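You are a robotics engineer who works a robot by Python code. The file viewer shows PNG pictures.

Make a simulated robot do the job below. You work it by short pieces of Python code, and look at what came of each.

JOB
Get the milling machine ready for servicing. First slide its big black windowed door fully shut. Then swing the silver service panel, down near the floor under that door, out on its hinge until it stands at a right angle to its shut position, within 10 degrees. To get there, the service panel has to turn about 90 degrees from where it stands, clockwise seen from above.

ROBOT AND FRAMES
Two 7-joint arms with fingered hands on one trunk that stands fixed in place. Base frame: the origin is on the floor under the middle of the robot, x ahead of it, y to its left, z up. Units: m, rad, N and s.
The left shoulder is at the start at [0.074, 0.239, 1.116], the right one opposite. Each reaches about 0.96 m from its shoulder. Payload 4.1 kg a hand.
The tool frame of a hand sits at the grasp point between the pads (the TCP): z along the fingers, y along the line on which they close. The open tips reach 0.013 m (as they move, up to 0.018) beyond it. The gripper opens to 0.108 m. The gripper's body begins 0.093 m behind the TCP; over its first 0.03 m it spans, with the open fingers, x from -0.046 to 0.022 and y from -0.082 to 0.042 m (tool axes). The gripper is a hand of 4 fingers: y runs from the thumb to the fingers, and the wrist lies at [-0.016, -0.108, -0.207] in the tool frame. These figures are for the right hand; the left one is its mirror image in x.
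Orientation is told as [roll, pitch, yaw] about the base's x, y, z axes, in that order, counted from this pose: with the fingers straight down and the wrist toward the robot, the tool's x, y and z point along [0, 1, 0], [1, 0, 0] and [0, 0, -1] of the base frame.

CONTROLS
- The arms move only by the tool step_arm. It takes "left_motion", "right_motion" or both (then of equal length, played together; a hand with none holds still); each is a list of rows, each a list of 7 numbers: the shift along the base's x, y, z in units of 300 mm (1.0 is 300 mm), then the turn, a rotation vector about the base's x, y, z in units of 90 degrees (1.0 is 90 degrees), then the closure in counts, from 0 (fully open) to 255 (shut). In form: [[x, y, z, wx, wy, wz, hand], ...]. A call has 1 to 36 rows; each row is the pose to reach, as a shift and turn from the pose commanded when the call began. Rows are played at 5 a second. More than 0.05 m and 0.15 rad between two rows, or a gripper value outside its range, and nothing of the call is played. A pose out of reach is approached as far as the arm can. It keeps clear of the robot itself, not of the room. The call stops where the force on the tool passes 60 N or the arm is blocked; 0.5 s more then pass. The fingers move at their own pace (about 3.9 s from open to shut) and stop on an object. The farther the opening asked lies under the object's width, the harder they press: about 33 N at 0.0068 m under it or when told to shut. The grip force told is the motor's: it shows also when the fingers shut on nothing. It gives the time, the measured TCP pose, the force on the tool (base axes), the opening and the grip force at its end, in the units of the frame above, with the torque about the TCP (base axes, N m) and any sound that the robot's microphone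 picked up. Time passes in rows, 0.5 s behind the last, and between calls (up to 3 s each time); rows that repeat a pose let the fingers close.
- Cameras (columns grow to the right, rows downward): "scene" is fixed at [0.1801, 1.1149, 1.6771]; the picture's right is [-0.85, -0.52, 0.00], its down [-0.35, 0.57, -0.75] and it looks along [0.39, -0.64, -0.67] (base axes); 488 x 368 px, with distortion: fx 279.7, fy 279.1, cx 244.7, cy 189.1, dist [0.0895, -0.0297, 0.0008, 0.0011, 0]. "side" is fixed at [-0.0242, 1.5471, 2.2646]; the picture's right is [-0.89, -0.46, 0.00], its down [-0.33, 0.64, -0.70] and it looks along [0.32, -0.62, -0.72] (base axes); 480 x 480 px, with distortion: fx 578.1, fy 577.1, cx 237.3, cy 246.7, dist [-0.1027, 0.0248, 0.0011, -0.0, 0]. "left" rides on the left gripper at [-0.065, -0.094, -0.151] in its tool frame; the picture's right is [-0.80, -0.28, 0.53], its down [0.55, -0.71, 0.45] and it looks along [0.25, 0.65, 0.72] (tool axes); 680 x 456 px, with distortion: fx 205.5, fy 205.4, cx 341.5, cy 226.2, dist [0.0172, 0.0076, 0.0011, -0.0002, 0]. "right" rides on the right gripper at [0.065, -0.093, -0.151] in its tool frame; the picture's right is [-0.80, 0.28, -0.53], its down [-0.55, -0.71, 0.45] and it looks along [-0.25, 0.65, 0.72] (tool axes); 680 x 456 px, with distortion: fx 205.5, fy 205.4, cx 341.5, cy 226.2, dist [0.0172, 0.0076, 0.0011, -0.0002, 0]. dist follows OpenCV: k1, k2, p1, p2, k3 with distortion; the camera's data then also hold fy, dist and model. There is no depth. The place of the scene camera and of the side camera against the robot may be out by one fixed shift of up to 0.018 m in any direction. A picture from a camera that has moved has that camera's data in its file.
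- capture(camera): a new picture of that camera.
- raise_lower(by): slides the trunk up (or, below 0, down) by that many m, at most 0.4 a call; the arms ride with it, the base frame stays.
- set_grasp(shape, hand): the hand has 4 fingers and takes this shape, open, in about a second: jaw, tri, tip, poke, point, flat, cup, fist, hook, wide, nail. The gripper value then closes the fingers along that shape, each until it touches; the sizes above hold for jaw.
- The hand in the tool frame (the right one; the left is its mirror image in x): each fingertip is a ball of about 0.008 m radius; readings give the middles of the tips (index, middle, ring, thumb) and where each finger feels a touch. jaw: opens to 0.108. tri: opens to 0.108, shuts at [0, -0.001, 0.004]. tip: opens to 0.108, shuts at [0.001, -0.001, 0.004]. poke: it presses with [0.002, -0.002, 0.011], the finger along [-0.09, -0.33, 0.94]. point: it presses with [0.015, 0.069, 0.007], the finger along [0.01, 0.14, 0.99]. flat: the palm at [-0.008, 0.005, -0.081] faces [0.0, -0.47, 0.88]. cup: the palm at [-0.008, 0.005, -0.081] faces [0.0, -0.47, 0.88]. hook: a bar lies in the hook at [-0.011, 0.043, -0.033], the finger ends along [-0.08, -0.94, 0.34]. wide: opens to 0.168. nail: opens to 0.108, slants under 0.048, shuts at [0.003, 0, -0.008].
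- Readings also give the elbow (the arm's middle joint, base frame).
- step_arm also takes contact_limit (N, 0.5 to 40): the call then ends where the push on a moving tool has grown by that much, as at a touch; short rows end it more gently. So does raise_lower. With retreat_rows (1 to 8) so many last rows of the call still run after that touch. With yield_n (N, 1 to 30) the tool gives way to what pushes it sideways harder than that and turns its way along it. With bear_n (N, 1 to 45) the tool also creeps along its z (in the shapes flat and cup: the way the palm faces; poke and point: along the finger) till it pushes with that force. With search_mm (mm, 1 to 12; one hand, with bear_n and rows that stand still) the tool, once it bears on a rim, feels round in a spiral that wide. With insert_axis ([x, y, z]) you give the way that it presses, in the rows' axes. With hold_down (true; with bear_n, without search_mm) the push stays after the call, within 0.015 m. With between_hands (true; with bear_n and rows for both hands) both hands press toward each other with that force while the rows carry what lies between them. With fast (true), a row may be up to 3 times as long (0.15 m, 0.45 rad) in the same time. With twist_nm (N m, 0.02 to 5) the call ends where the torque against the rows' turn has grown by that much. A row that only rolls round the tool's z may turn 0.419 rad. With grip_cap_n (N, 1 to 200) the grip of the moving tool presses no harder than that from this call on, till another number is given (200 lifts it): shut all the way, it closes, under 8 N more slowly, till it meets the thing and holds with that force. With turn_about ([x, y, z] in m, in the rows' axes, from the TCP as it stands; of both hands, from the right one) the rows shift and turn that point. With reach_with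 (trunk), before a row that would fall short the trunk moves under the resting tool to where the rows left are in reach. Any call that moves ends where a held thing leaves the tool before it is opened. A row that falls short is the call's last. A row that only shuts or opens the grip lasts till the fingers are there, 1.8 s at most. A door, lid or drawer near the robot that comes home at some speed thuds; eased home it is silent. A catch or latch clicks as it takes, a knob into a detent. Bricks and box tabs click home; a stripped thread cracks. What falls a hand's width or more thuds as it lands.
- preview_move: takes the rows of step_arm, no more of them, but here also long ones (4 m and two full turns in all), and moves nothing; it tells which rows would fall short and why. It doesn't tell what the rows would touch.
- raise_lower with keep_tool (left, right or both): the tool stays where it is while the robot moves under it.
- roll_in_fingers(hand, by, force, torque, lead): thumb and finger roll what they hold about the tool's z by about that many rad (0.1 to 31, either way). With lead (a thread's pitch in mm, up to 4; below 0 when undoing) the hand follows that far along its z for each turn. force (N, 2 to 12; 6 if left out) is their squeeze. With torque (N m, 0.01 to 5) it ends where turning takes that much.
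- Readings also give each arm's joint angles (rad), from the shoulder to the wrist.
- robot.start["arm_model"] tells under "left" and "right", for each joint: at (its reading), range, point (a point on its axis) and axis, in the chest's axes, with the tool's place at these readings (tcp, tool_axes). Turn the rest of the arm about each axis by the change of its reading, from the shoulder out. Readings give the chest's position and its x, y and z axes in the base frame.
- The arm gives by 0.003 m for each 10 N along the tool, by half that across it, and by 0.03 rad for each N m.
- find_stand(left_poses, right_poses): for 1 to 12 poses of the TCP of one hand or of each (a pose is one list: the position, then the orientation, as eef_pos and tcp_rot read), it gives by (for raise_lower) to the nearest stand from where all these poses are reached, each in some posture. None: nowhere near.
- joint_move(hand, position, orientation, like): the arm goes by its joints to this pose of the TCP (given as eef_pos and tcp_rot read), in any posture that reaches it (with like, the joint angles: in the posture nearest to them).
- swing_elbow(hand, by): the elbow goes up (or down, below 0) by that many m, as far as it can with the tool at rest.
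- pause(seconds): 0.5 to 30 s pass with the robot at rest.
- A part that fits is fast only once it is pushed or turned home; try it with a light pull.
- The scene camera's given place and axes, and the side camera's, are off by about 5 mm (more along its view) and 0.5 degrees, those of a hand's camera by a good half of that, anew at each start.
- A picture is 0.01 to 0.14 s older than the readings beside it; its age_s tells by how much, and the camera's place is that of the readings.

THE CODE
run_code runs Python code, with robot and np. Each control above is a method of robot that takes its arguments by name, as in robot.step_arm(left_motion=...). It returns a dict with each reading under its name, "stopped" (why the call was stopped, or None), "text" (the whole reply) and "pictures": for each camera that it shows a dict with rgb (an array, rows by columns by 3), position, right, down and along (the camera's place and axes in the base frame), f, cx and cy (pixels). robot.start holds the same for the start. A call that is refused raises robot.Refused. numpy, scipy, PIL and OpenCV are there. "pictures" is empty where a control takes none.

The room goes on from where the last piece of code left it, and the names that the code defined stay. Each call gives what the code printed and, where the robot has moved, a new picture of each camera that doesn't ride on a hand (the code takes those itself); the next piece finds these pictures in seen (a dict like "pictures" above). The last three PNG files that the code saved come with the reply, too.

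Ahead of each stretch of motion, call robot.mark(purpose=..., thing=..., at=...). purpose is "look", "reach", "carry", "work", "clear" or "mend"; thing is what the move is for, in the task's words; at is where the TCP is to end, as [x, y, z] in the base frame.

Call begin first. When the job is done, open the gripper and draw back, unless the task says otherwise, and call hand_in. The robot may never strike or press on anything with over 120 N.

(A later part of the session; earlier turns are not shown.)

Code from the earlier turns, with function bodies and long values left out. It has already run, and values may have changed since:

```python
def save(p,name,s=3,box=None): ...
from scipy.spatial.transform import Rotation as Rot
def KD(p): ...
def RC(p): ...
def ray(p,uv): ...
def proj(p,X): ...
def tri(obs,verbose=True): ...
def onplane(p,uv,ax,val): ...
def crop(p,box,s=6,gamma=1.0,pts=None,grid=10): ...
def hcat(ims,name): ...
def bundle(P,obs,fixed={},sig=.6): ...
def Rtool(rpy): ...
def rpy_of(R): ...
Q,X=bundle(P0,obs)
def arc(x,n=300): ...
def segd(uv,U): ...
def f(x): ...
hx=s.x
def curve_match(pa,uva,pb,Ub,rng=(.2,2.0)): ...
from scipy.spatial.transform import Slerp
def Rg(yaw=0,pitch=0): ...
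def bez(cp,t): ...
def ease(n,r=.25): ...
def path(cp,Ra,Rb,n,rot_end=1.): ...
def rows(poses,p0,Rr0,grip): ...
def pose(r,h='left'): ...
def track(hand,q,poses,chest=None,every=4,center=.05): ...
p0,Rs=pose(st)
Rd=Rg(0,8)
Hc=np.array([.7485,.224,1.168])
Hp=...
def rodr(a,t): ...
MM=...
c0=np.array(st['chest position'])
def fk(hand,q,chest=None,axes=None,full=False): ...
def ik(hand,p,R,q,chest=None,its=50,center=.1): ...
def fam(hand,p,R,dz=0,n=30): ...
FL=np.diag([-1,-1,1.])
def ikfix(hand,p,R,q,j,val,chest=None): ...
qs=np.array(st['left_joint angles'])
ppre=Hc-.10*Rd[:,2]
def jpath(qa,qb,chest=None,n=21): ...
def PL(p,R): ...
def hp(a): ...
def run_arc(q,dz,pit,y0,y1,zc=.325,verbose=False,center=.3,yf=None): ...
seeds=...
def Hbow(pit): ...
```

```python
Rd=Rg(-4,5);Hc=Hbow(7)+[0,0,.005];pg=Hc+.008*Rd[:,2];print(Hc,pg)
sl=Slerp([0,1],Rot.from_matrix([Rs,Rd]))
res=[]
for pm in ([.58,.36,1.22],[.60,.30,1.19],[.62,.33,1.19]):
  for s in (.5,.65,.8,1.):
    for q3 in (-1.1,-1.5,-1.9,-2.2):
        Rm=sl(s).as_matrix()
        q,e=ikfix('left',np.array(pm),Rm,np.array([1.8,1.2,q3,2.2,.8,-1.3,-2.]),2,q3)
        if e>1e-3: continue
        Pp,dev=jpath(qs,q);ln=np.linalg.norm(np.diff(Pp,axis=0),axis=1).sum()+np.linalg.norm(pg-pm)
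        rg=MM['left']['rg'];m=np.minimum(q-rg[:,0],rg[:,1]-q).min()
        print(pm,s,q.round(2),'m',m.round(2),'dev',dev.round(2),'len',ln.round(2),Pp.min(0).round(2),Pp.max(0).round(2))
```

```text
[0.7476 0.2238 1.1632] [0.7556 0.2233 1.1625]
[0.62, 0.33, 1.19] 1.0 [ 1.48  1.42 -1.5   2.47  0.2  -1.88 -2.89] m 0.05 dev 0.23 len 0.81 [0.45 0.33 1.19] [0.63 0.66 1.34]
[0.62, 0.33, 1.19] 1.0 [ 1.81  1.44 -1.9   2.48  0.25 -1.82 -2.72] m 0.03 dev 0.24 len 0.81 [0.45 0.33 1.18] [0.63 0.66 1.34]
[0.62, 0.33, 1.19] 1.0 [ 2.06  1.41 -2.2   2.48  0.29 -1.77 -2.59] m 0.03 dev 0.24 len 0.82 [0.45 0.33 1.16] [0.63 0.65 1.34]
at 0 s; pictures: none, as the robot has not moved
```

```python
dz=-.48;ch=c0+[0,0,dz]
Rp=Rg(-10,10);ppan=Hp-.12*Rp[:,2]
def rep(nm,qa,qb,ch):
    Pp,dev=jpath(qa,qb,ch);Rr=[fk('left',qa+(qb-qa)*t,ch)[1] for t in np.linspace(0,1,21)]
    rot=sum(Rot.from_matrix(a@b.T).magnitude() for a,b in zip(Rr,Rr[1:]))
    print(nm,qa.round(2),qb.round(2),'dev',dev.round(2),'len',np.linalg.norm(np.diff(Pp,axis=0),axis=1).sum().round(2),'rot',round(rot,2),Pp.min(0).round(2),Pp.max(0).round(2))
qD=ikfix('left',ppan,Rp,np.array([1.27,0.43,-1.99,1.44,0.01,-1.6,-2.46]),2,-1.95,ch)[0]
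qB=ikfix('left',ppan,Rp,np.array([0.42,0.03,-0.41,1.5,2.1,0.91,-0.46]),2,-.8,ch)[0]
for nm,q0_,Rf,H in [('opt1',[-1.03,2.5,0.5,1.5,-1.8,-.7,2.6],Rg(12,20)@FL,Hbow(20)),('opt2',[1.18,1.52,-1.2,1.5,0.25,.7,0.],Rg(5,12)@FL,Hbow(12)),('opt2b',[.86,1.38,-.17,1.5,2,-.96,-2.],Rg(5,12)@FL,Hbow(12))]:
    q,e,_,m=ik('left',H+[-.12,.35,0],Rf,q0_,None,30,.05)
    rep(nm+'D',q,qD,ch);rep(nm+'B',q,qB,ch)
for pit,yaw in [(0,0),(8,0),(8,10),(15,10)]:
    Rf=Rg(yaw,pit);H=Hbow(pit);pp_=H-.10*Rf[:,2]
    q,e,pts,m=ik('left',pp_,Rf,[0.87,-0.07,0.17,2.02,2.31,1.43,-1.48],None,60,.2);rep('B %d %d'%(pit,yaw),qs,q,None);mm=9
    for p in [H]+[H+[0,.04*k,0] for k in range(1,11)]+[H+[-.05,.38,0],H+[-.1,.36,0]]:
        q,e,pts,m=ik('left',p,Rf,q,None,20,.3);mm=min(mm,m if e<2e-3 else -e)
    print('    end',q.round(2),round(mm,2))
q,e,pts,m=ik('left',Hc-.09*Rd[:,2],Rd,[2.06,0.9,-2.16,2.01,0.63,-1.69,-2.5],None,60,.2);rep('D',qs,q,None)
```

```text
opt1D [-0.43  2.57 -0.42  1.27 -1.96 -1.07  3.  ] [ 1.29  0.42 -1.95  1.53  0.12 -1.79 -2.47] dev 0.25 len 1.18 rot 4.69 [0.51 0.07 0.35] [0.76 0.79 0.75]
opt1B [-0.43  2.57 -0.42  1.27 -1.96 -1.07  3.  ] [ 0.69  0.28 -0.8   1.64  2.43  1.56 -0.38] dev 0.35 len 1.3 rot 5.12 [0.56 0.07 0.34] [0.77 0.84 0.73]
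opt2D [ 0.93  1.96 -1.2   1.65  0.41  0.65 -0.07] [ 1.29  0.42 -1.95  1.53  0.12 -1.79 -2.47] dev 0.21 len 0.79 rot 3.25 [0.63 0.07 0.33] [0.82 0.58 0.7 ]
opt2B [ 0.93  1.96 -1.2   1.65  0.41  0.65 -0.07] [ 0.69  0.28 -0.8   1.64  2.43  1.56 -0.38] dev 0.12 len 0.68 rot 3.4 [0.63 0.07 0.35] [0.79 0.57 0.7 ]
opt2bD [ 0.1   1.48  0.45  1.7   2.14 -0.83 -1.95] [ 1.29  0.42 -1.95  1.53  0.12 -1.79 -2.47] dev 0.25 len 0.86 rot 3.5 [0.63 0.07 0.23] [0.76 0.58 0.7 ]
opt2bB [ 0.1   1.48  0.45  1.7   2.14 -0.83 -1.95] [ 0.69  0.28 -0.8   1.64  2.43  1.56 -0.38] dev 0.15 len 0.72 rot 3.1 [0.63 0.07 0.35] [0.82 0.57 0.7 ]
B 0 0 [ 0.21  2.2   0.47  1.65  2.09 -1.48  0.39] [ 0.57 -0.03 -0.05  2.38  2.27  1.47 -1.38] dev 0.11 len 0.47 rot 3.53 [0.46 0.22 1.13] [0.66 0.48 1.34]
    end [ 0.41  0.51  0.73  2.08  2.86  1.15 -1.52] -0.15
B 8 0 [ 0.21  2.2   0.47  1.65  2.09 -1.48  0.39] [ 0.79 -0.12  0.09  2.37  2.26  1.61 -1.67] dev 0.13 len 0.5 rot 3.92 [0.46 0.22 1.18] [0.66 0.48 1.36]
    end [ 0.98  0.11  1.23  2.09  2.86  1.29 -2.4 ] -0.09
B 8 10 [ 0.21  2.2   0.47  1.65  2.09 -1.48  0.39] [ 0.82 -0.17 -0.04  2.26  1.96  1.64 -1.56] dev 0.14 len 0.5 rot 3.86 [0.46 0.21 1.18] [0.67 0.49 1.34]
    end [ 0.8   0.22  0.92  2.1   2.86  1.28 -1.97] -0.01
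B 15 10 [ 0.21  2.2   0.47  1.65  2.09 -1.48  0.39] [ 1.02 -0.22  0.09  2.19  1.92  1.71 -1.75] dev 0.17 len 0.55 rot 4.16 [0.46 0.21 1.22] [0.67 0.48 1.41]
    end [ 1.02  0.18  1.01  2.07  2.73  1.37 -2.21] 0.13
D [ 0.21  2.2   0.47  1.65  2.09 -1.48  0.39] [ 2.1   1.04 -2.19  2.37  0.53 -1.86 -2.38] dev 0.26 len 0.74 rot 4.41 [0.46 0.23 1.1 ] [0.67 0.62 1.34]
at 0 s; pictures: none, as the robot has not moved
```

```python
from scipy.optimize import minimize
rg=MM['left']['rg']
ppre=Hc-.07*Rd[:,2]
qpre=ik('left',ppre,Rd,[2.06,0.9,-2.16,2.01,0.63,-1.69,-2.5],None,60,.2)[0]
def info(q):
    Pp,dev=jpath(qs,q,None,13);p,R=fk('left',q)
    ln=np.linalg.norm(np.diff(Pp,axis=0),axis=1).sum();rest=np.linalg.norm(p-ppre);ang=Rot.from_matrix(R@Rd.T).magnitude()
    sink=min(Pp[0,2],Pp[-1,2])-Pp[:,2].min()
    return Pp,dev,ln,rest,ang,sink
def cost(q,w):
    Pp,dev,ln,rest,ang,sink=info(q)
    return ln+rest+.1*ang**2+w*((q-qpre)**2).sum()+300*(max(0,dev-.17)**2+max(0,sink-.03)**2+max(0,Pp[:,0].max()-.67)**2)
cands=[]
for w in (.02,.1):
    s=minimize(cost,qpre,args=(w,),bounds=list(zip(rg[:,0]+.12,rg[:,1]-.12)),method='L-BFGS-B',options=dict(maxiter=80))
    q=s.x;Pp,dev,ln,rest,ang,sink=info(q);cands.append(q)
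    print(q.round(2),'dev %.2f len %.2f rest %.2f ang %.2f sink %.2f'%(dev,ln,rest,ang,sink));print(Pp[::2].round(2));print(fk('left',q,full=True)[2][[3,5]],fk('left',q)[1])
print(qpre)
```

```text
[ 2.24  1.38 -1.87  2.39  1.23 -1.63 -2.65] dev 0.17 len 0.52 rest 0.10 ang 0.59 sink 0.03
[[0.46 0.48 1.34]
 [0.45 0.56 1.28]
 [0.48 0.58 1.21]
 [0.54 0.54 1.18]
 [0.59 0.46 1.18]
 [0.62 0.37 1.19]
 [0.61 0.29 1.2 ]]
[[0.2561 0.5005 1.361 ]
 [0.4271 0.2045 1.3257]] [[-0.4432 -0.1057  0.8902]
 [-0.4068  0.9086 -0.0946]
 [-0.7988 -0.4041 -0.4457]]
[ 2.23  1.38 -1.87  2.39  1.17 -1.6  -2.58] dev 0.17 len 0.53 rest 0.10 ang 0.59 sink 0.03
[[0.46 0.48 1.34]
 [0.46 0.56 1.28]
 [0.49 0.58 1.22]
 [0.54 0.54 1.18]
 [0.6  0.47 1.18]
 [0.62 0.37 1.2 ]
 [0.61 0.29 1.21]]
[[0.2571 0.5014 1.359 ]
 [0.4271 0.205  1.3237]] [[-0.3825 -0.0877  0.9198]
 [-0.4518  0.8861 -0.1033]
 [-0.806  -0.4551 -0.3786]]
[ 2.0758  1.024  -2.1768  2.3021  0.5133 -1.8272 -2.4087]
at 0 s; pictures: none, as the robot has not moved
```

```python
q1=cands[0];p1,R1=fk('left',q1);p1=p1+[.006,.003,0]
robot.mark(purpose='reach',thing='handle of the big black windowed door',at=[float(x) for x in pg])
try:
    r=robot.joint_move(hand='left',position=[float(x) for x in p1],orientation=[float(x) for x in rpy_of(R1)],like=[float(x) for x in q1])
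    print(r['text'])
    c=robot.capture(camera='left');L1=c['pictures']['left']
    hcat([crop(L1,(0,0,680,456),2,.55,arc(hx,20),50)],'a.png')
    p,R=pose(r)
    A=path([p,Hc-.09*Rd[:,2],pg],R,Rd,10,.8)
    print(robot.preview_move(left_motion=rows(A+[(pg+[0,.04*k,0],Rd) for k in range(1,11)]+[(pg+[-.08,.36,0],Rd)],p,R,0))['text'])
except robot.Refused as e: print('refused',e)
```

```text
time_s: 4.8
left_eef_pos: [0.6134, 0.2929, 1.2027]
left_tcp_rot: [-1.058, 0.416, 1.689]
left_wrist_force: [-0.6, -1.1, -0.2]
left_moment: [-0.02, 0.0, 0.01]
left_width: 0.1079
left_gripper_force: 0.1
left_shape: jaw
left_fingertips: [[-0.0089, 0.0608, 0.0041], [0.0099, 0.0622, 0.0037], [0.0287, 0.0623, 0.0002], [0.0064, -0.0607, 0.0022]]
left_joint angles: [2.199, 1.382, -1.808, 2.386, 1.223, -1.651, -2.663]
left_elbow: [0.2597, 0.5033, 1.3551]
right_eef_pos: [0.6264, 0.0733, 1.3226]
right_tcp_rot: [-0.004, 0.005, 0.001]
right_wrist_force: [-0.3, -0.5, 0.2]
right_moment: [0.02, -0.03, -0.04]
right_width: 0.108
right_gripper_force: 0.1
right_shape: jaw
right_fingertips: [[0.0091, 0.0605, 0.0041], [-0.0097, 0.0621, 0.0046], [-0.0285, 0.0625, -0.0001], [-0.0065, -0.0611, 0.002]]
right_joint angles: [2.187, 0.525, -1.147, 0.92, -1.681, 1.716, -2.276]
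right_elbow: [0.3909, -0.2143, 1.3836]
trunk travel left (down, up): [-0.622, 0.318]
chest position: [0.0042, 0.0007, 1.1141]
chest axes: [[1.0, 0.0, -0.0039], [0.0, 1.0, -0.0013], [0.0039, 0.0013, 1.0]]
max step 0.089 0.09765880444683715
every row is in reach
left fingertips at the last pose, as now bent (base frame): [[0.684, 0.644, 1.171], [0.683, 0.645, 1.152], [0.677, 0.645, 1.135], [0.672, 0.522, 1.155]]
at 5 s; pictures: scene, side, a.png
```

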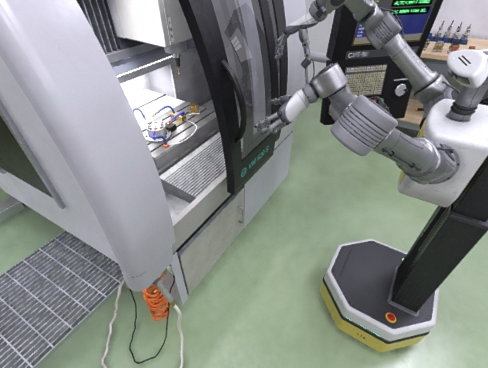

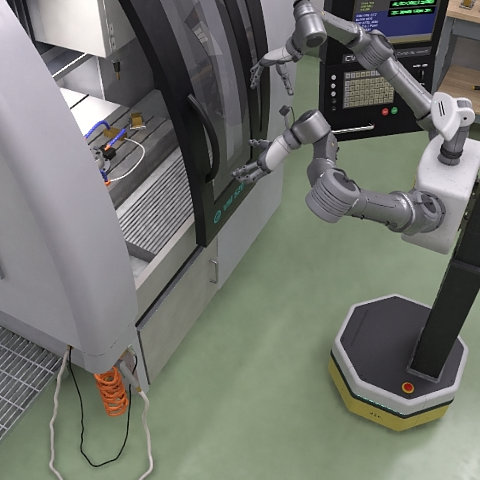

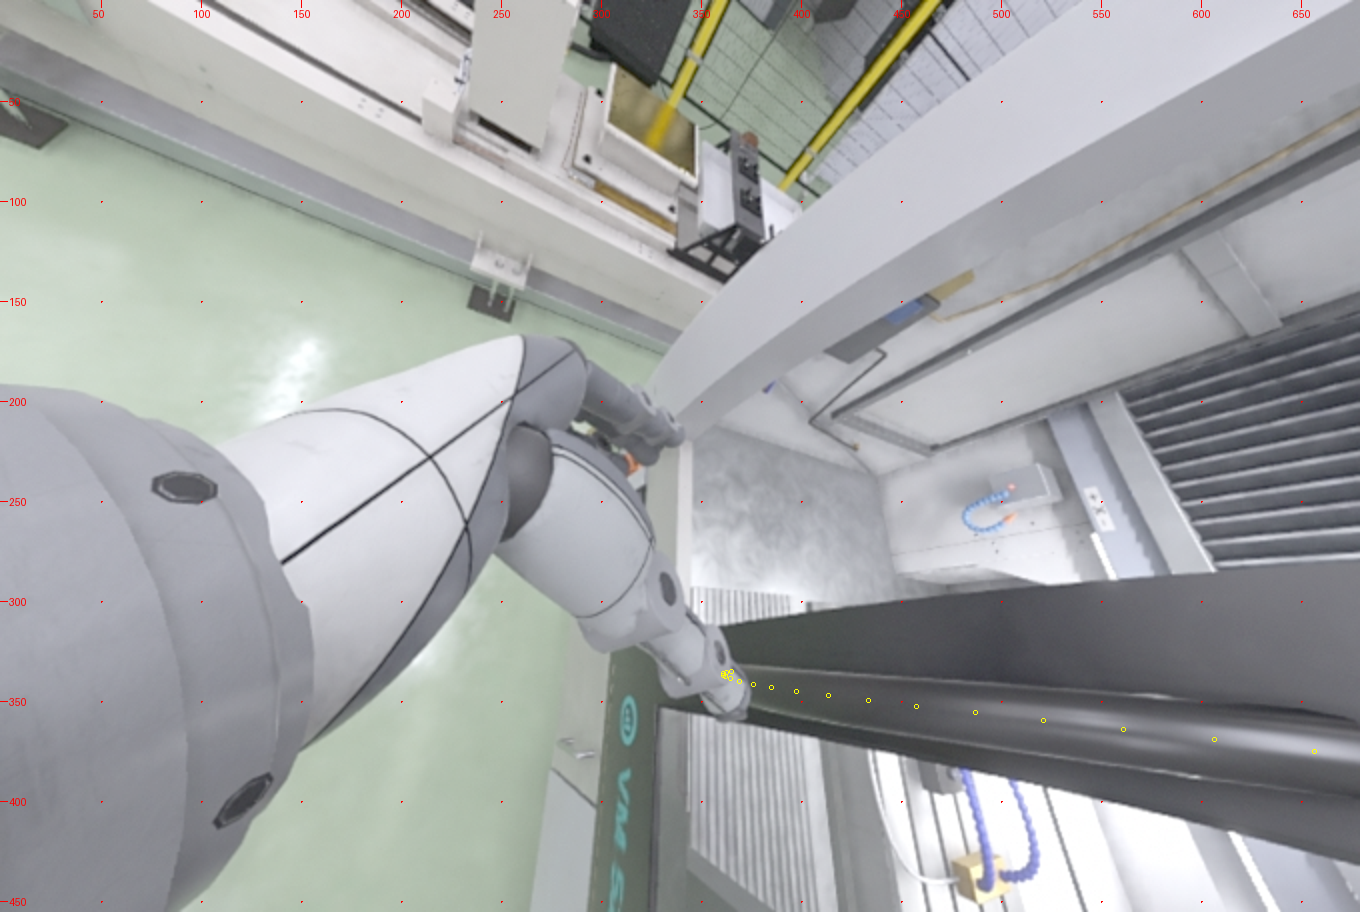

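```python
p,R=pose(r)
A=path([p,Hc-.10*Rd[:,2],Hc-.06*Rd[:,2],pg],R,Rd,12,.75)
g=[0,0,0,0,10,22,35,48,60,72,85,95]
AR=arc(hx)
for (pp,RR),gg in zip(A,g):
    w=.061-.053*gg/255
    print([round(float(np.linalg.norm(AR-(pp+RR@np.array([0,s*w,.003])),axis=1).min()-.023),3) for s in(1,-1)],end=' ')
r=robot.step_arm(left_motion=rows(A+[A[-1]]*2,p,R,g+[255,255]))
def show(r):
    print('\n'.join(l for l in r['text'].split('\n') if not l.startswith(('right_','chest axes'))))
show(r)
L2=robot.capture(camera='left')['pictures']['left']
hcat([crop(L2,(0,0,680,456),2,.55,arc(hx,20),50)],'a.png')
```

```text
[0.16, 0.111] [0.149, 0.105] [0.131, 0.095] [0.112, 0.085] [0.093, 0.076] [0.076, 0.065] [0.059, 0.053] [0.043, 0.041] [0.03, 0.03] [0.023, 0.023] [0.021, 0.021] [0.019, 0.02] max step 0.019 0.08796526385729923
time_s: 10.5
left_eef_pos: [0.7575, 0.222, 1.1625]
left_tcp_rot: [-1.484, -0.005, 1.497]
left_wrist_force: [5.0, -0.7, 0.2]
left_mean force: [4.12, -0.34, 0.25]
left_moment: [0.23, -0.01, -0.06]
left_width: 0.0155
left_gripper_force: 33.0
left_shape: jaw
left_fingertips: [[-0.0051, 0.0148, 0.0044], [0.0092, 0.0136, 0.0039], [0.0274, 0.0155, -0.0004], [0.0004, -0.0163, 0.0023]]
left_touch: [[-0.0043, 0.0109, 0.0018], [0.008, 0.0099, 0.0009], [0.0279, 0.0108, -0.002], [-0.0001, -0.0133, -0.0012]]
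left_joint angles: [1.974, 0.955, -2.1, 2.047, 0.469, -1.707, -2.512]
left_elbow: [0.3911, 0.3959, 1.3128]
left joints allow a turn about the tool's z of: [0.873, -4.712]
trunk travel left (down, up): [-0.622, 0.318]
chest position: [0.0061, 0.0011, 1.1159]
at 10 s; pictures: scene, side, a.png
```

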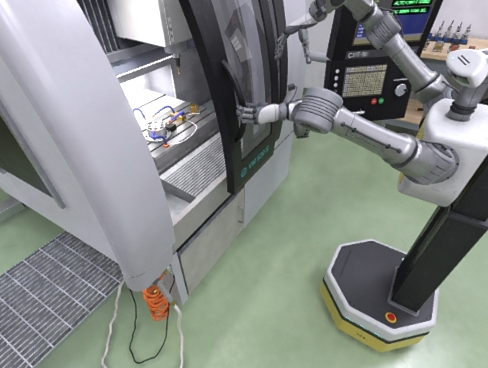

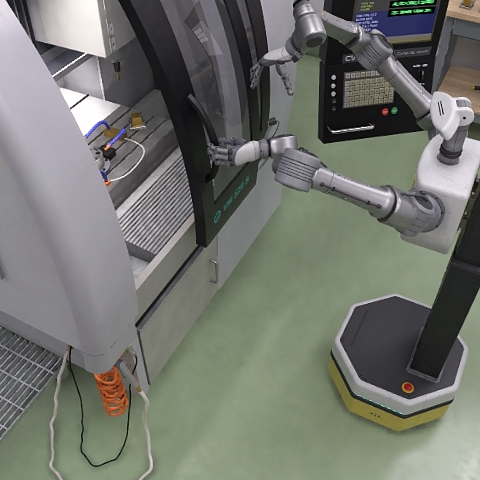

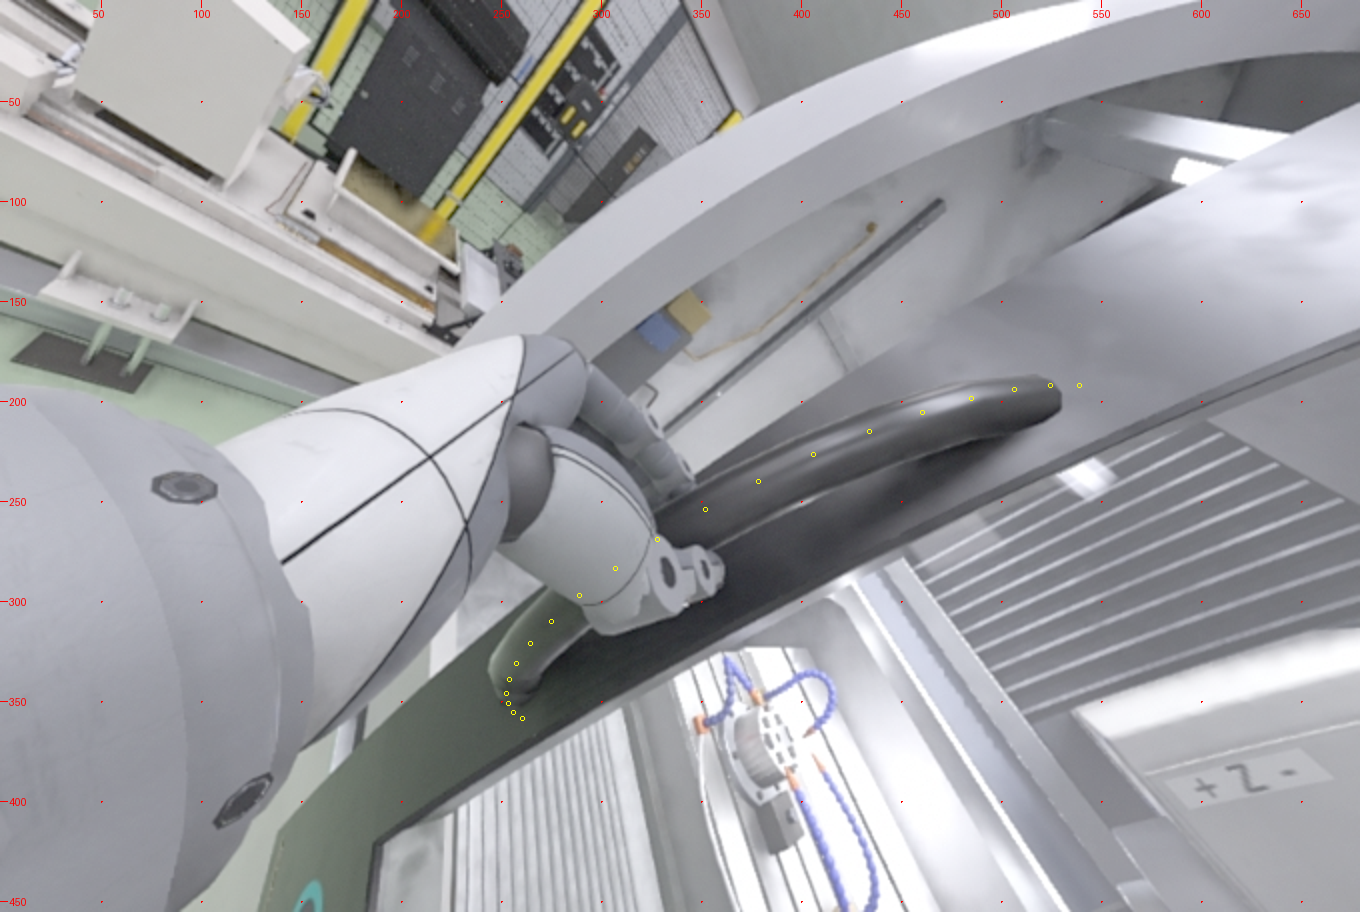

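```python
p,R=pose(r);pgrasp=p.copy()
robot.mark(purpose='work',thing='big black windowed door: slide it fully shut',at=[float(p[0]),float(p[1]+.37),float(p[2])])
A=path([p,p+[0,.29,0]],R,R,18)
r=robot.step_arm(left_motion=rows(A,p,R,255),yield_n=12)
show(r)
L3=robot.capture(camera='left')['pictures']['left'];R3=robot.capture(camera='right')['pictures']['right']
hcat([crop(L3,(0,0,680,456),2,.55,None,50)],'a.png');hcat([crop(R3,(0,0,680,456),2,.55,None,50)],'b.png')
```

```text
max step 0.021 1.873987219933652e-16
time_s: 14.6
left_eef_pos: [0.7572, 0.5064, 1.1629]
left_tcp_rot: [-1.483, -0.007, 1.49]
left_wrist_force: [6.5, -9.8, 0.8]
left_moment: [0.13, -0.09, -0.01]
left_width: 0.0145
left_gripper_force: 32.8
left_shape: jaw
left_fingertips: [[-0.0051, 0.0124, 0.0033], [0.0119, 0.0111, 0.0039], [0.0271, 0.0141, -0.0012], [0.0011, -0.0188, 0.0033]]
left_touch: [[-0.005, 0.0087, 0.0008], [0.0115, 0.0073, 0.0011], [0.0269, 0.0085, -0.0027], [-0.0002, -0.0163, -0.0022]]
left_joint angles: [1.876, 1.51, -2.22, 1.874, 0.061, -1.114, -2.623]
left_elbow: [0.2472, 0.5546, 1.2763]
left joints allow a turn about the tool's z of: [1.745, -5.411]
trunk travel left (down, up): [-0.622, 0.318]
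chest position: [0.0054, 0.0008, 1.1156]
at 15 s; pictures: scene, side, a.png, b.png
```

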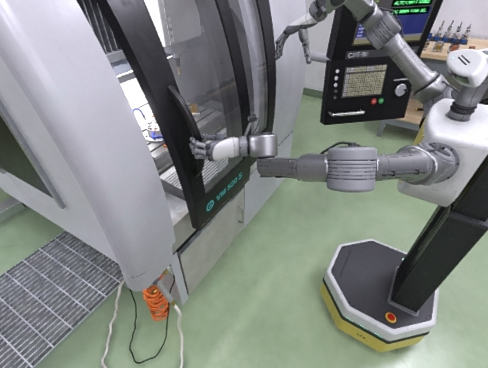

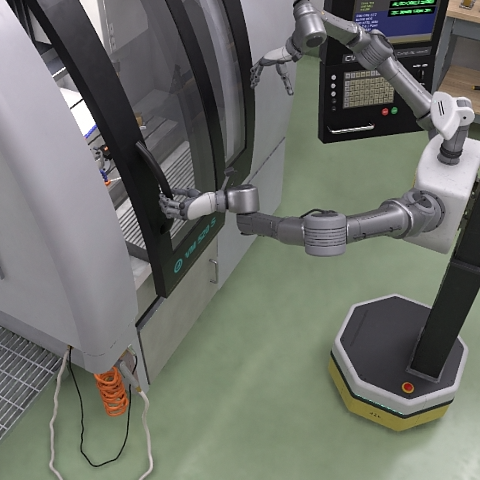

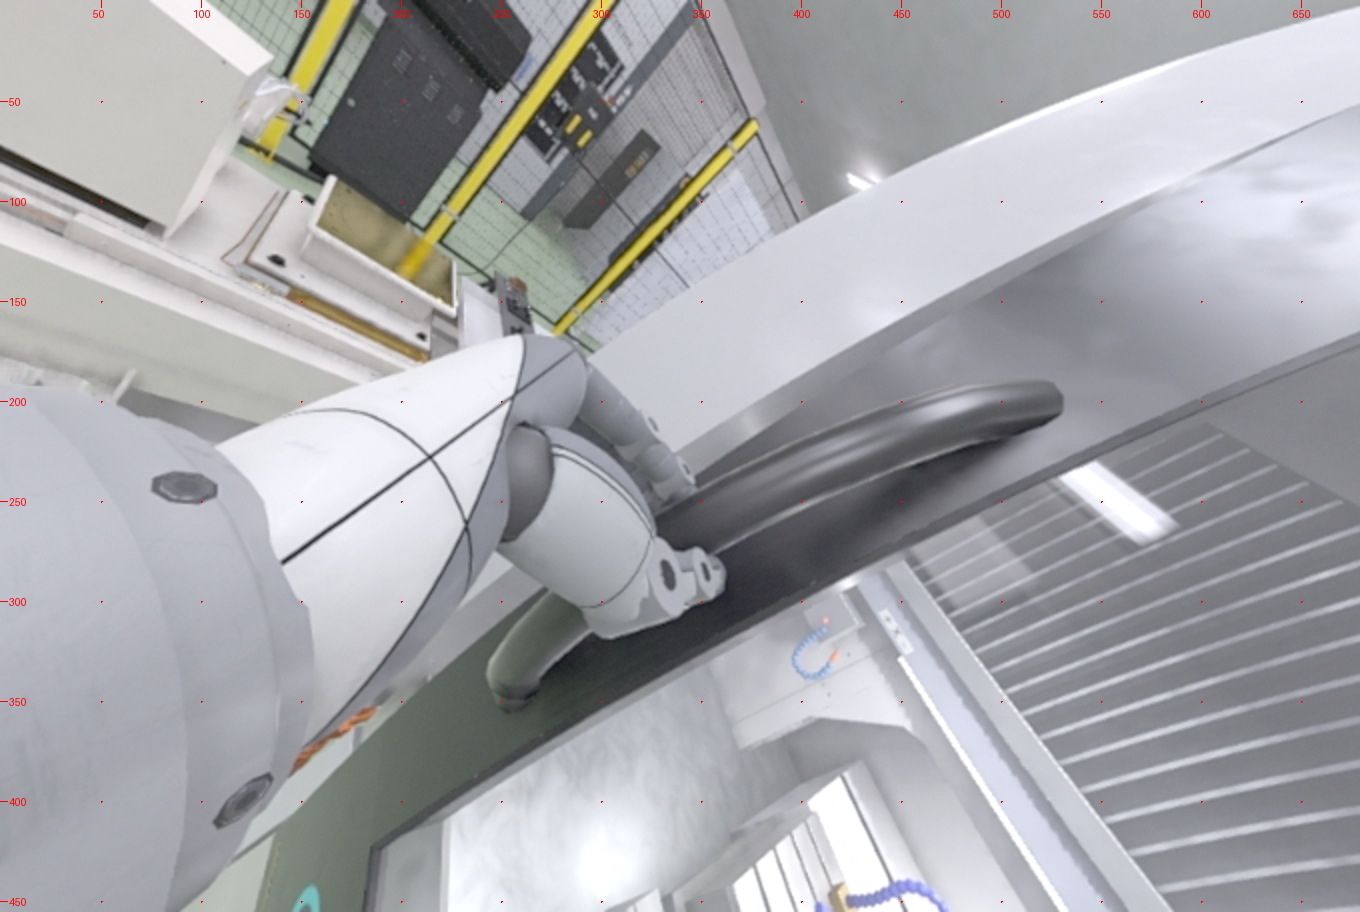

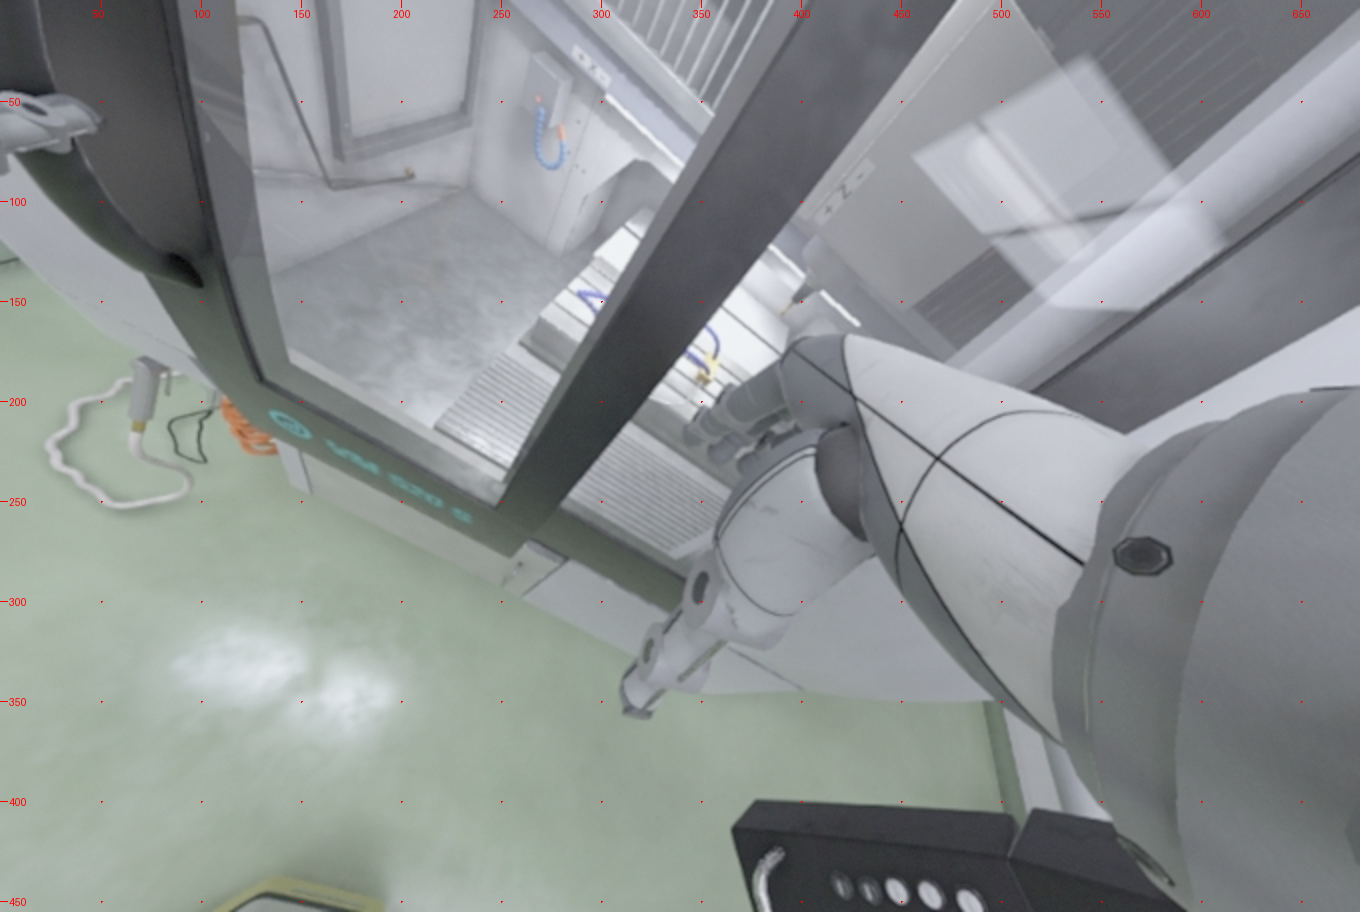

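```python
p,R=pose(r)
A=[(p+[0,.01*k,0],R) for k in range(1,15)]
rw=rows(A,p,R,255);print(robot.preview_move(left_motion=rw)['text'])
r=robot.step_arm(left_motion=rw,contact_limit=15)
show(r);print(r['stopped'])
L4=robot.capture(camera='left')['pictures']['left'];R4=robot.capture(camera='right')['pictures']['right'];S4=robot.capture(camera='scene')['pictures']['scene'];D4=robot.capture(camera='side')['pictures']['side']
hcat([crop(L4,(0,0,680,456),2,.55,None,50)],'a.png');hcat([crop(S4,(60,0,300,320),3,.7,None,50),crop(D4,(0,0,280,400),3,.7,None,50)],'b.png')
```

```text
max step 0.01 0.0
every row is in reach
left fingertips at the last pose, as now bent (base frame): [[0.759, 0.666, 1.167], [0.759, 0.665, 1.151], [0.753, 0.667, 1.136], [0.757, 0.634, 1.161]]
time_s: 20.5
left_eef_pos: [0.761, 0.6252, 1.1613]
left_tcp_rot: [-1.478, -0.006, 1.488]
left_wrist_force: [9.4, -6.9, 0.1]
left_moment: [-0.36, 0.11, 0.09]
left_width: 0.013
left_gripper_force: 32.9
left_shape: jaw
left_fingertips: [[-0.0141, 0.0104, 0.0035], [0.0112, 0.0096, 0.0029], [0.0269, 0.0125, -0.0012], [0.0009, -0.0187, 0.002]]
left_touch: [[-0.0142, 0.0075, -0.0004], [0.011, 0.006, -0.0006], [0.0274, 0.0084, -0.0037], [0.0003, -0.0161, -0.005]]
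left_joint angles: [1.778, 1.611, -2.182, 1.618, -0.058, -0.787, -2.578]
left_elbow: [0.2128, 0.5794, 1.2567]
left joints allow a turn about the tool's z of: [2.967, -1.396]
trunk travel left (down, up): [-0.622, 0.318]
chest position: [0.006, 0.0005, 1.1148]
heard: click
stopped in row 14 (left hand): the force on the tool changed by as much as was asked; the commanded pose now lies on the row's line, as far along as the tool got
stopped in row 14 (left hand): the force on the tool changed by as much as was asked; the commanded pose now lies on the row's line, as far along as the tool got
at 20 s; pictures: scene, side, a.png, b.png
```

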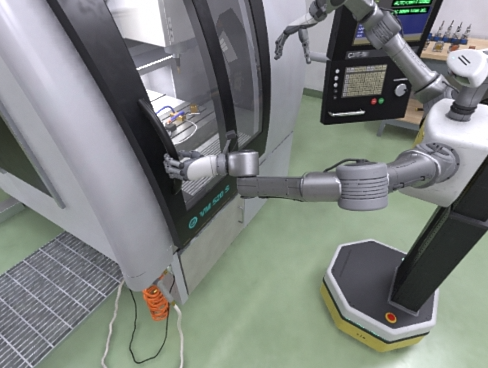

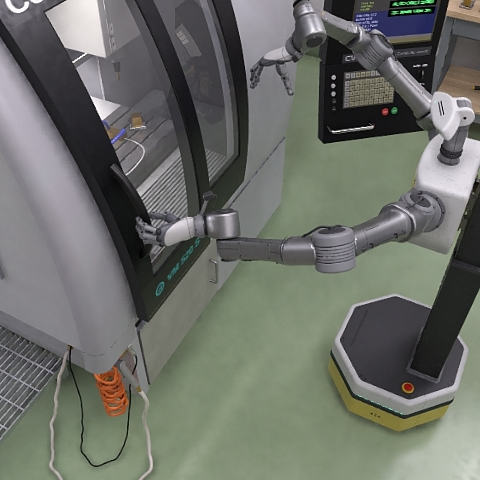

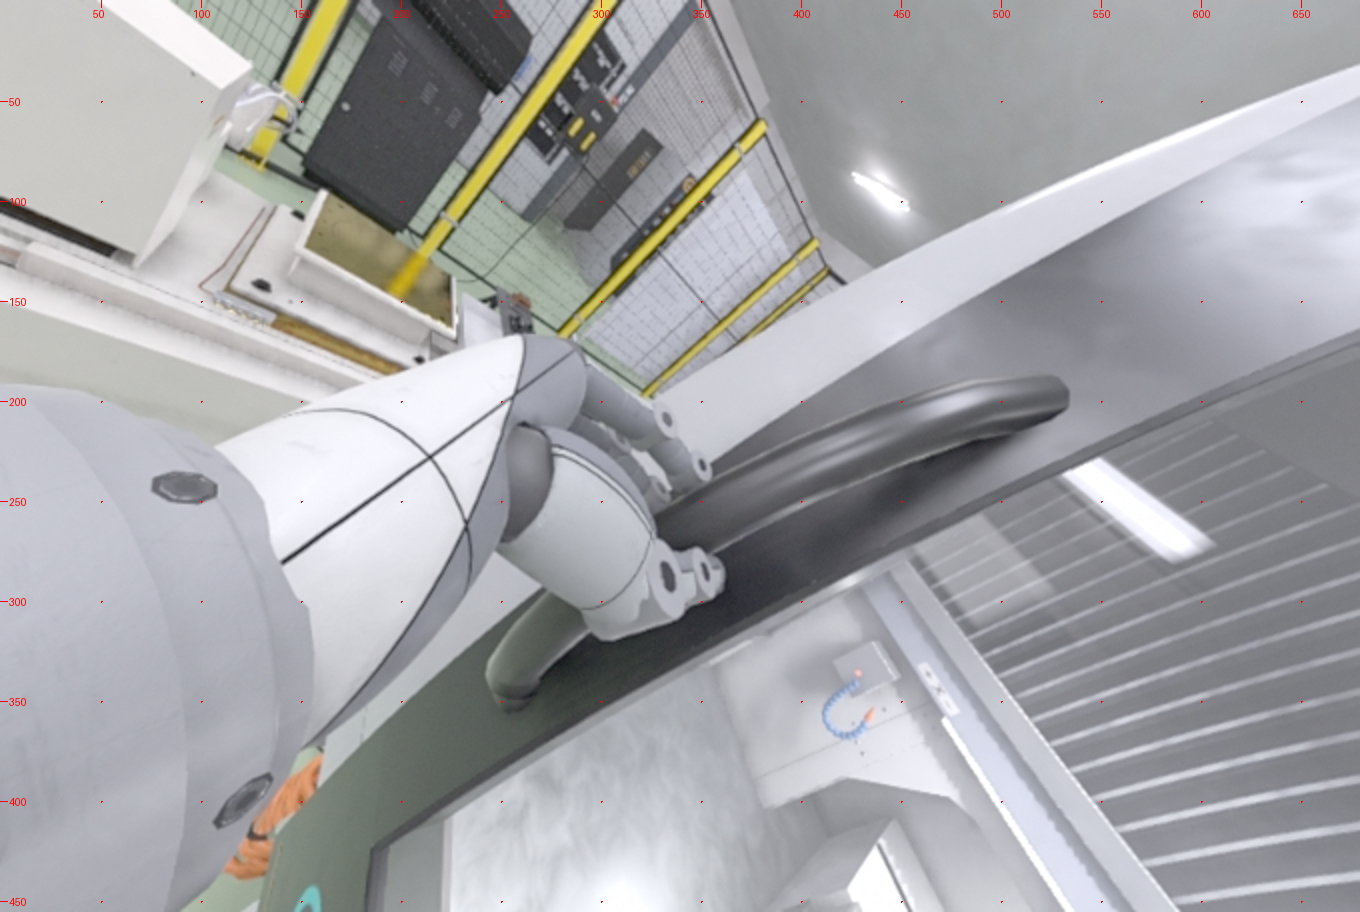

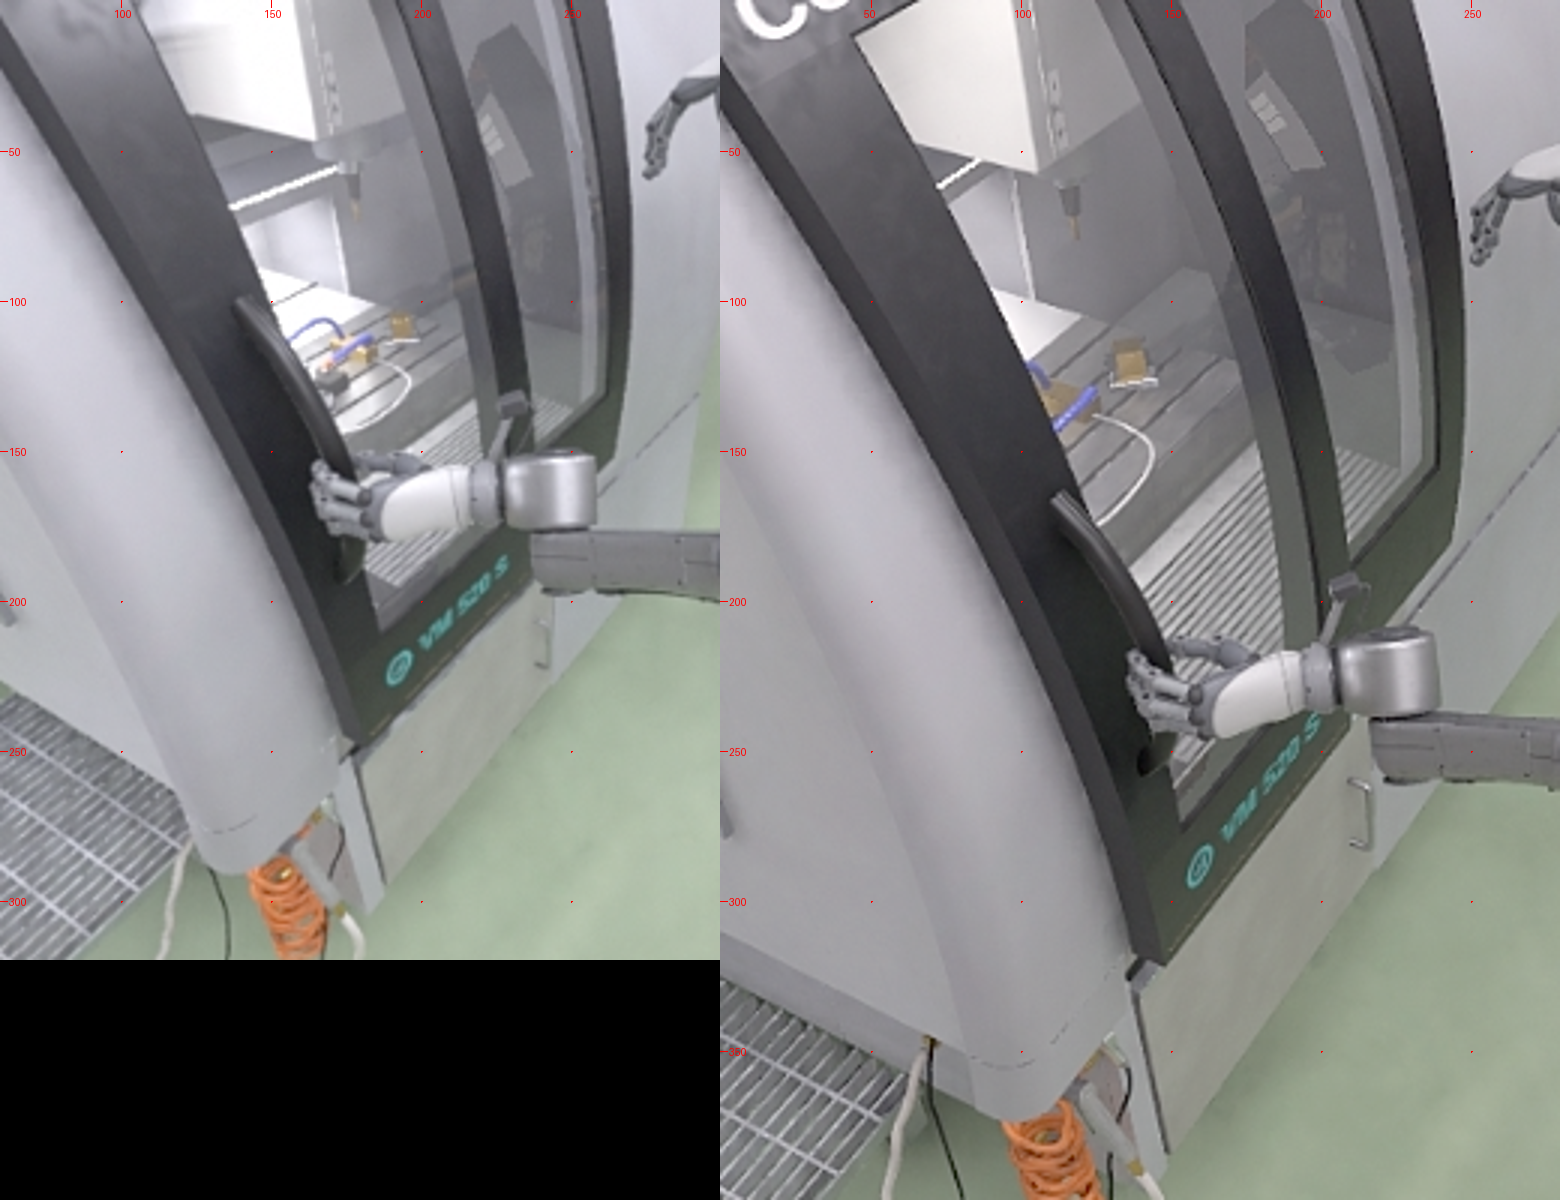

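```python
p,R=pose(r);pdoor=p.copy()
dz=-.48
Rp=Rg(-10,10);ppan=Hp-.18*Rp[:,2];ptop=ppan-[0,0,dz]
A=path([p,p+[-.15,.008,.005],p+[-.12,-.12,-.08],ptop+[-.01,.12,.07],ptop],R,Rp,28)
ARs=AR+[0,.403,0]
print([[round(float(np.linalg.norm(ARs-(pp+RR@np.array([0,s*.035,.003])),axis=1).min()-.022),3) for s in(1,-1)] for pp,RR in A[:9]])
rw=rows([(p,R)]+A,p,R,125);print(robot.preview_move(left_motion=rw)['text'])
q=np.array(r['left_joint angles'])
for k,(pp,RR) in enumerate(A):
    q,e,pts,m=ik('left',pp,RR,q,None,9,.1)
    if k%3==0:print(k,pp.round(2),q.round(2),round(e,3),pts[3].round(2),round(m,2))
print('console edge',[onplane(Q['side'],np.array(uv)/3,2,.882) for uv in [(1050,420),(1265,392)]])
print('console handle');tri([(Q['scene'],(1090/3,338/3)),(Q['side'],(1121/3,381/3))])
```

```text
[[0.015, 0.016], [0.013, 0.015], [0.011, 0.015], [0.012, 0.019], [0.016, 0.028], [0.023, 0.042], [0.032, 0.058], [0.042, 0.076], [0.052, 0.095]]
max step 0.044 0.005848183986021986
every row is in reach
left fingertips at the last pose, as now bent (base frame): [[0.691, 0.098, 0.851], [0.687, 0.096, 0.826], [0.681, 0.1, 0.811], [0.683, 0.069, 0.836]]
0 [0.76 0.63 1.16] [ 1.74  1.6  -2.14  1.6  -0.05 -0.78 -2.59] 0.0 [0.22 0.58 1.25] 0.41
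3 [0.73 0.62 1.16] [ 1.68  1.68 -2.05  1.7  -0.07 -0.8  -2.65] 0.0 [0.19 0.59 1.24] 0.36
6 [0.69 0.61 1.15] [ 1.6   1.79 -1.98  1.87 -0.1  -0.87 -2.68] 0.0 [0.15 0.6  1.24] 0.32
9 [0.66 0.56 1.12] [ 1.5   1.8  -1.92  2.05 -0.14 -1.04 -2.66] 0.0 [0.15 0.6  1.23] 0.34
12 [0.65 0.48 1.07] [ 1.4   1.66 -1.89  2.19 -0.17 -1.31 -2.63] 0.0 [0.2  0.59 1.21] 0.33
15 [0.66 0.37 1.01] [ 1.32  1.37 -1.89  2.23 -0.15 -1.62 -2.6 ] 0.0 [0.29 0.56 1.17] 0.28
18 [0.67 0.26 0.94] [ 1.28  1.01 -1.9   2.13 -0.1  -1.87 -2.55] 0.0 [0.38 0.48 1.1 ] 0.14
21 [0.68 0.16 0.88] [ 1.26  0.69 -1.91  1.93 -0.01 -1.96 -2.5 ] 0.0 [0.44 0.38 1.05] 0.04
24 [0.69 0.1  0.85] [ 1.26  0.52 -1.94  1.79  0.06 -1.97 -2.46] 0.0 [0.45 0.33 1.03] 0.04
27 [0.69 0.08 0.84] [ 1.28  0.47 -1.97  1.75  0.1  -1.96 -2.43] 0.0 [0.45 0.31 1.03] 0.04
console edge [array([ 0.471 , -0.4082,  0.882 ]), array([ 0.224 , -0.6212,  0.882 ])]
console handle
[ 0.3928 -0.4478  0.9479] res [-0. -0.  0.  0.]
at 20 s; pictures: scene, side
```

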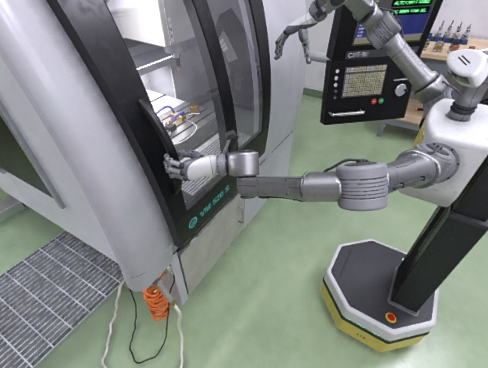

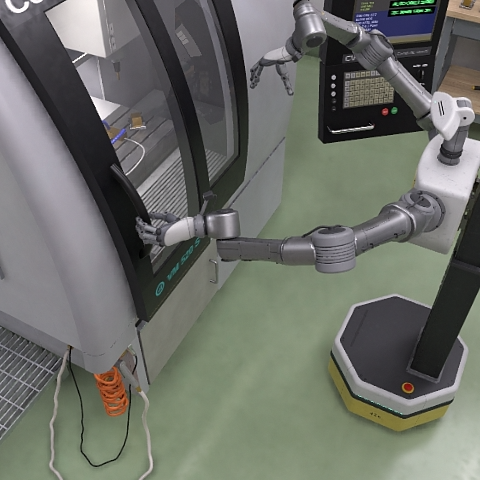

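```python
p,R=pose(r)
pb=p+[-.075,.006,.0]
robot.mark(purpose='clear',thing='handle of the big black windowed door',at=[float(x) for x in pb])
r=robot.step_arm(left_motion=rows([(p,R)]+path([p,pb],R,R,5),p,R,125));show(r)
if r['stopped'] is None:
    p,R=pose(r)
    ppan=np.array([.72,.08,.35]);ptop=ppan-[0,0,dz]
    A=path([p,p+[-.03,-.15,-.09],ptop+[-.05,.15,.08],ptop],R,Rg(-14,10),20)
    robot.mark(purpose='reach',thing='handle of the silver service panel',at=[float(x) for x in Hp])
    r=robot.step_arm(left_motion=rows(A,p,R,125));show(r)
    L5=robot.capture(camera='left')['pictures']['left']
    KP=np.array([X[k] for k in ('h_top','h_bot','h_topbase','h_botbase','pan_bl','pan_tl','pan_br')])
    hcat([crop(L5,(0,0,680,456),2,.9,KP,50)],'a.png')
```

```text
max step 0.02 1.520510208817186e-17
time_s: 24.3
left_eef_pos: [0.6813, 0.6352, 1.1608]
left_tcp_rot: [-1.485, 0.002, 1.496]
left_wrist_force: [0.5, -0.2, 1.0]
left_moment: [0.01, 0.01, -0.03]
left_width: 0.0561
left_gripper_force: 0.0
left_shape: jaw
left_fingertips: [[-0.009, 0.0346, 0.0038], [0.0096, 0.0353, 0.0036], [0.0278, 0.0361, 0.0], [0.003, -0.0358, 0.0032]]
left_joint angles: [1.785, 1.824, -2.161, 1.84, -0.117, -0.84, -2.646]
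left_elbow: [0.1376, 0.5961, 1.2467]
left joints allow a turn about the tool's z of: [2.967, -1.571]
trunk travel left (down, up): [-0.622, 0.318]
chest position: [0.0051, 0.0032, 1.1146]
max step 0.047 0.012760444325059883
time_s: 29.3
left_eef_pos: [0.7201, 0.081, 0.8319]
left_tcp_rot: [-1.397, 0.004, 1.327]
left_wrist_force: [-0.3, -1.1, 0.0]
left_moment: [0.01, 0.0, 0.02]
left_width: 0.0561
left_gripper_force: 0.0
left_shape: jaw
left_fingertips: [[-0.009, 0.0346, 0.0038], [0.0096, 0.0353, 0.0036], [0.0278, 0.0361, 0.0], [0.003, -0.0358, 0.0032]]
left_joint angles: [1.33, 0.476, -2.033, 1.696, 0.099, -1.838, -2.395]
left_elbow: [0.4589, 0.3033, 1.046]
left joints allow a turn about the tool's z of: [1.047, -5.236]
trunk travel left (down, up): [-0.622, 0.318]
chest position: [0.0048, 0.0008, 1.1166]
at 29 s; pictures: scene, side, a.png
```

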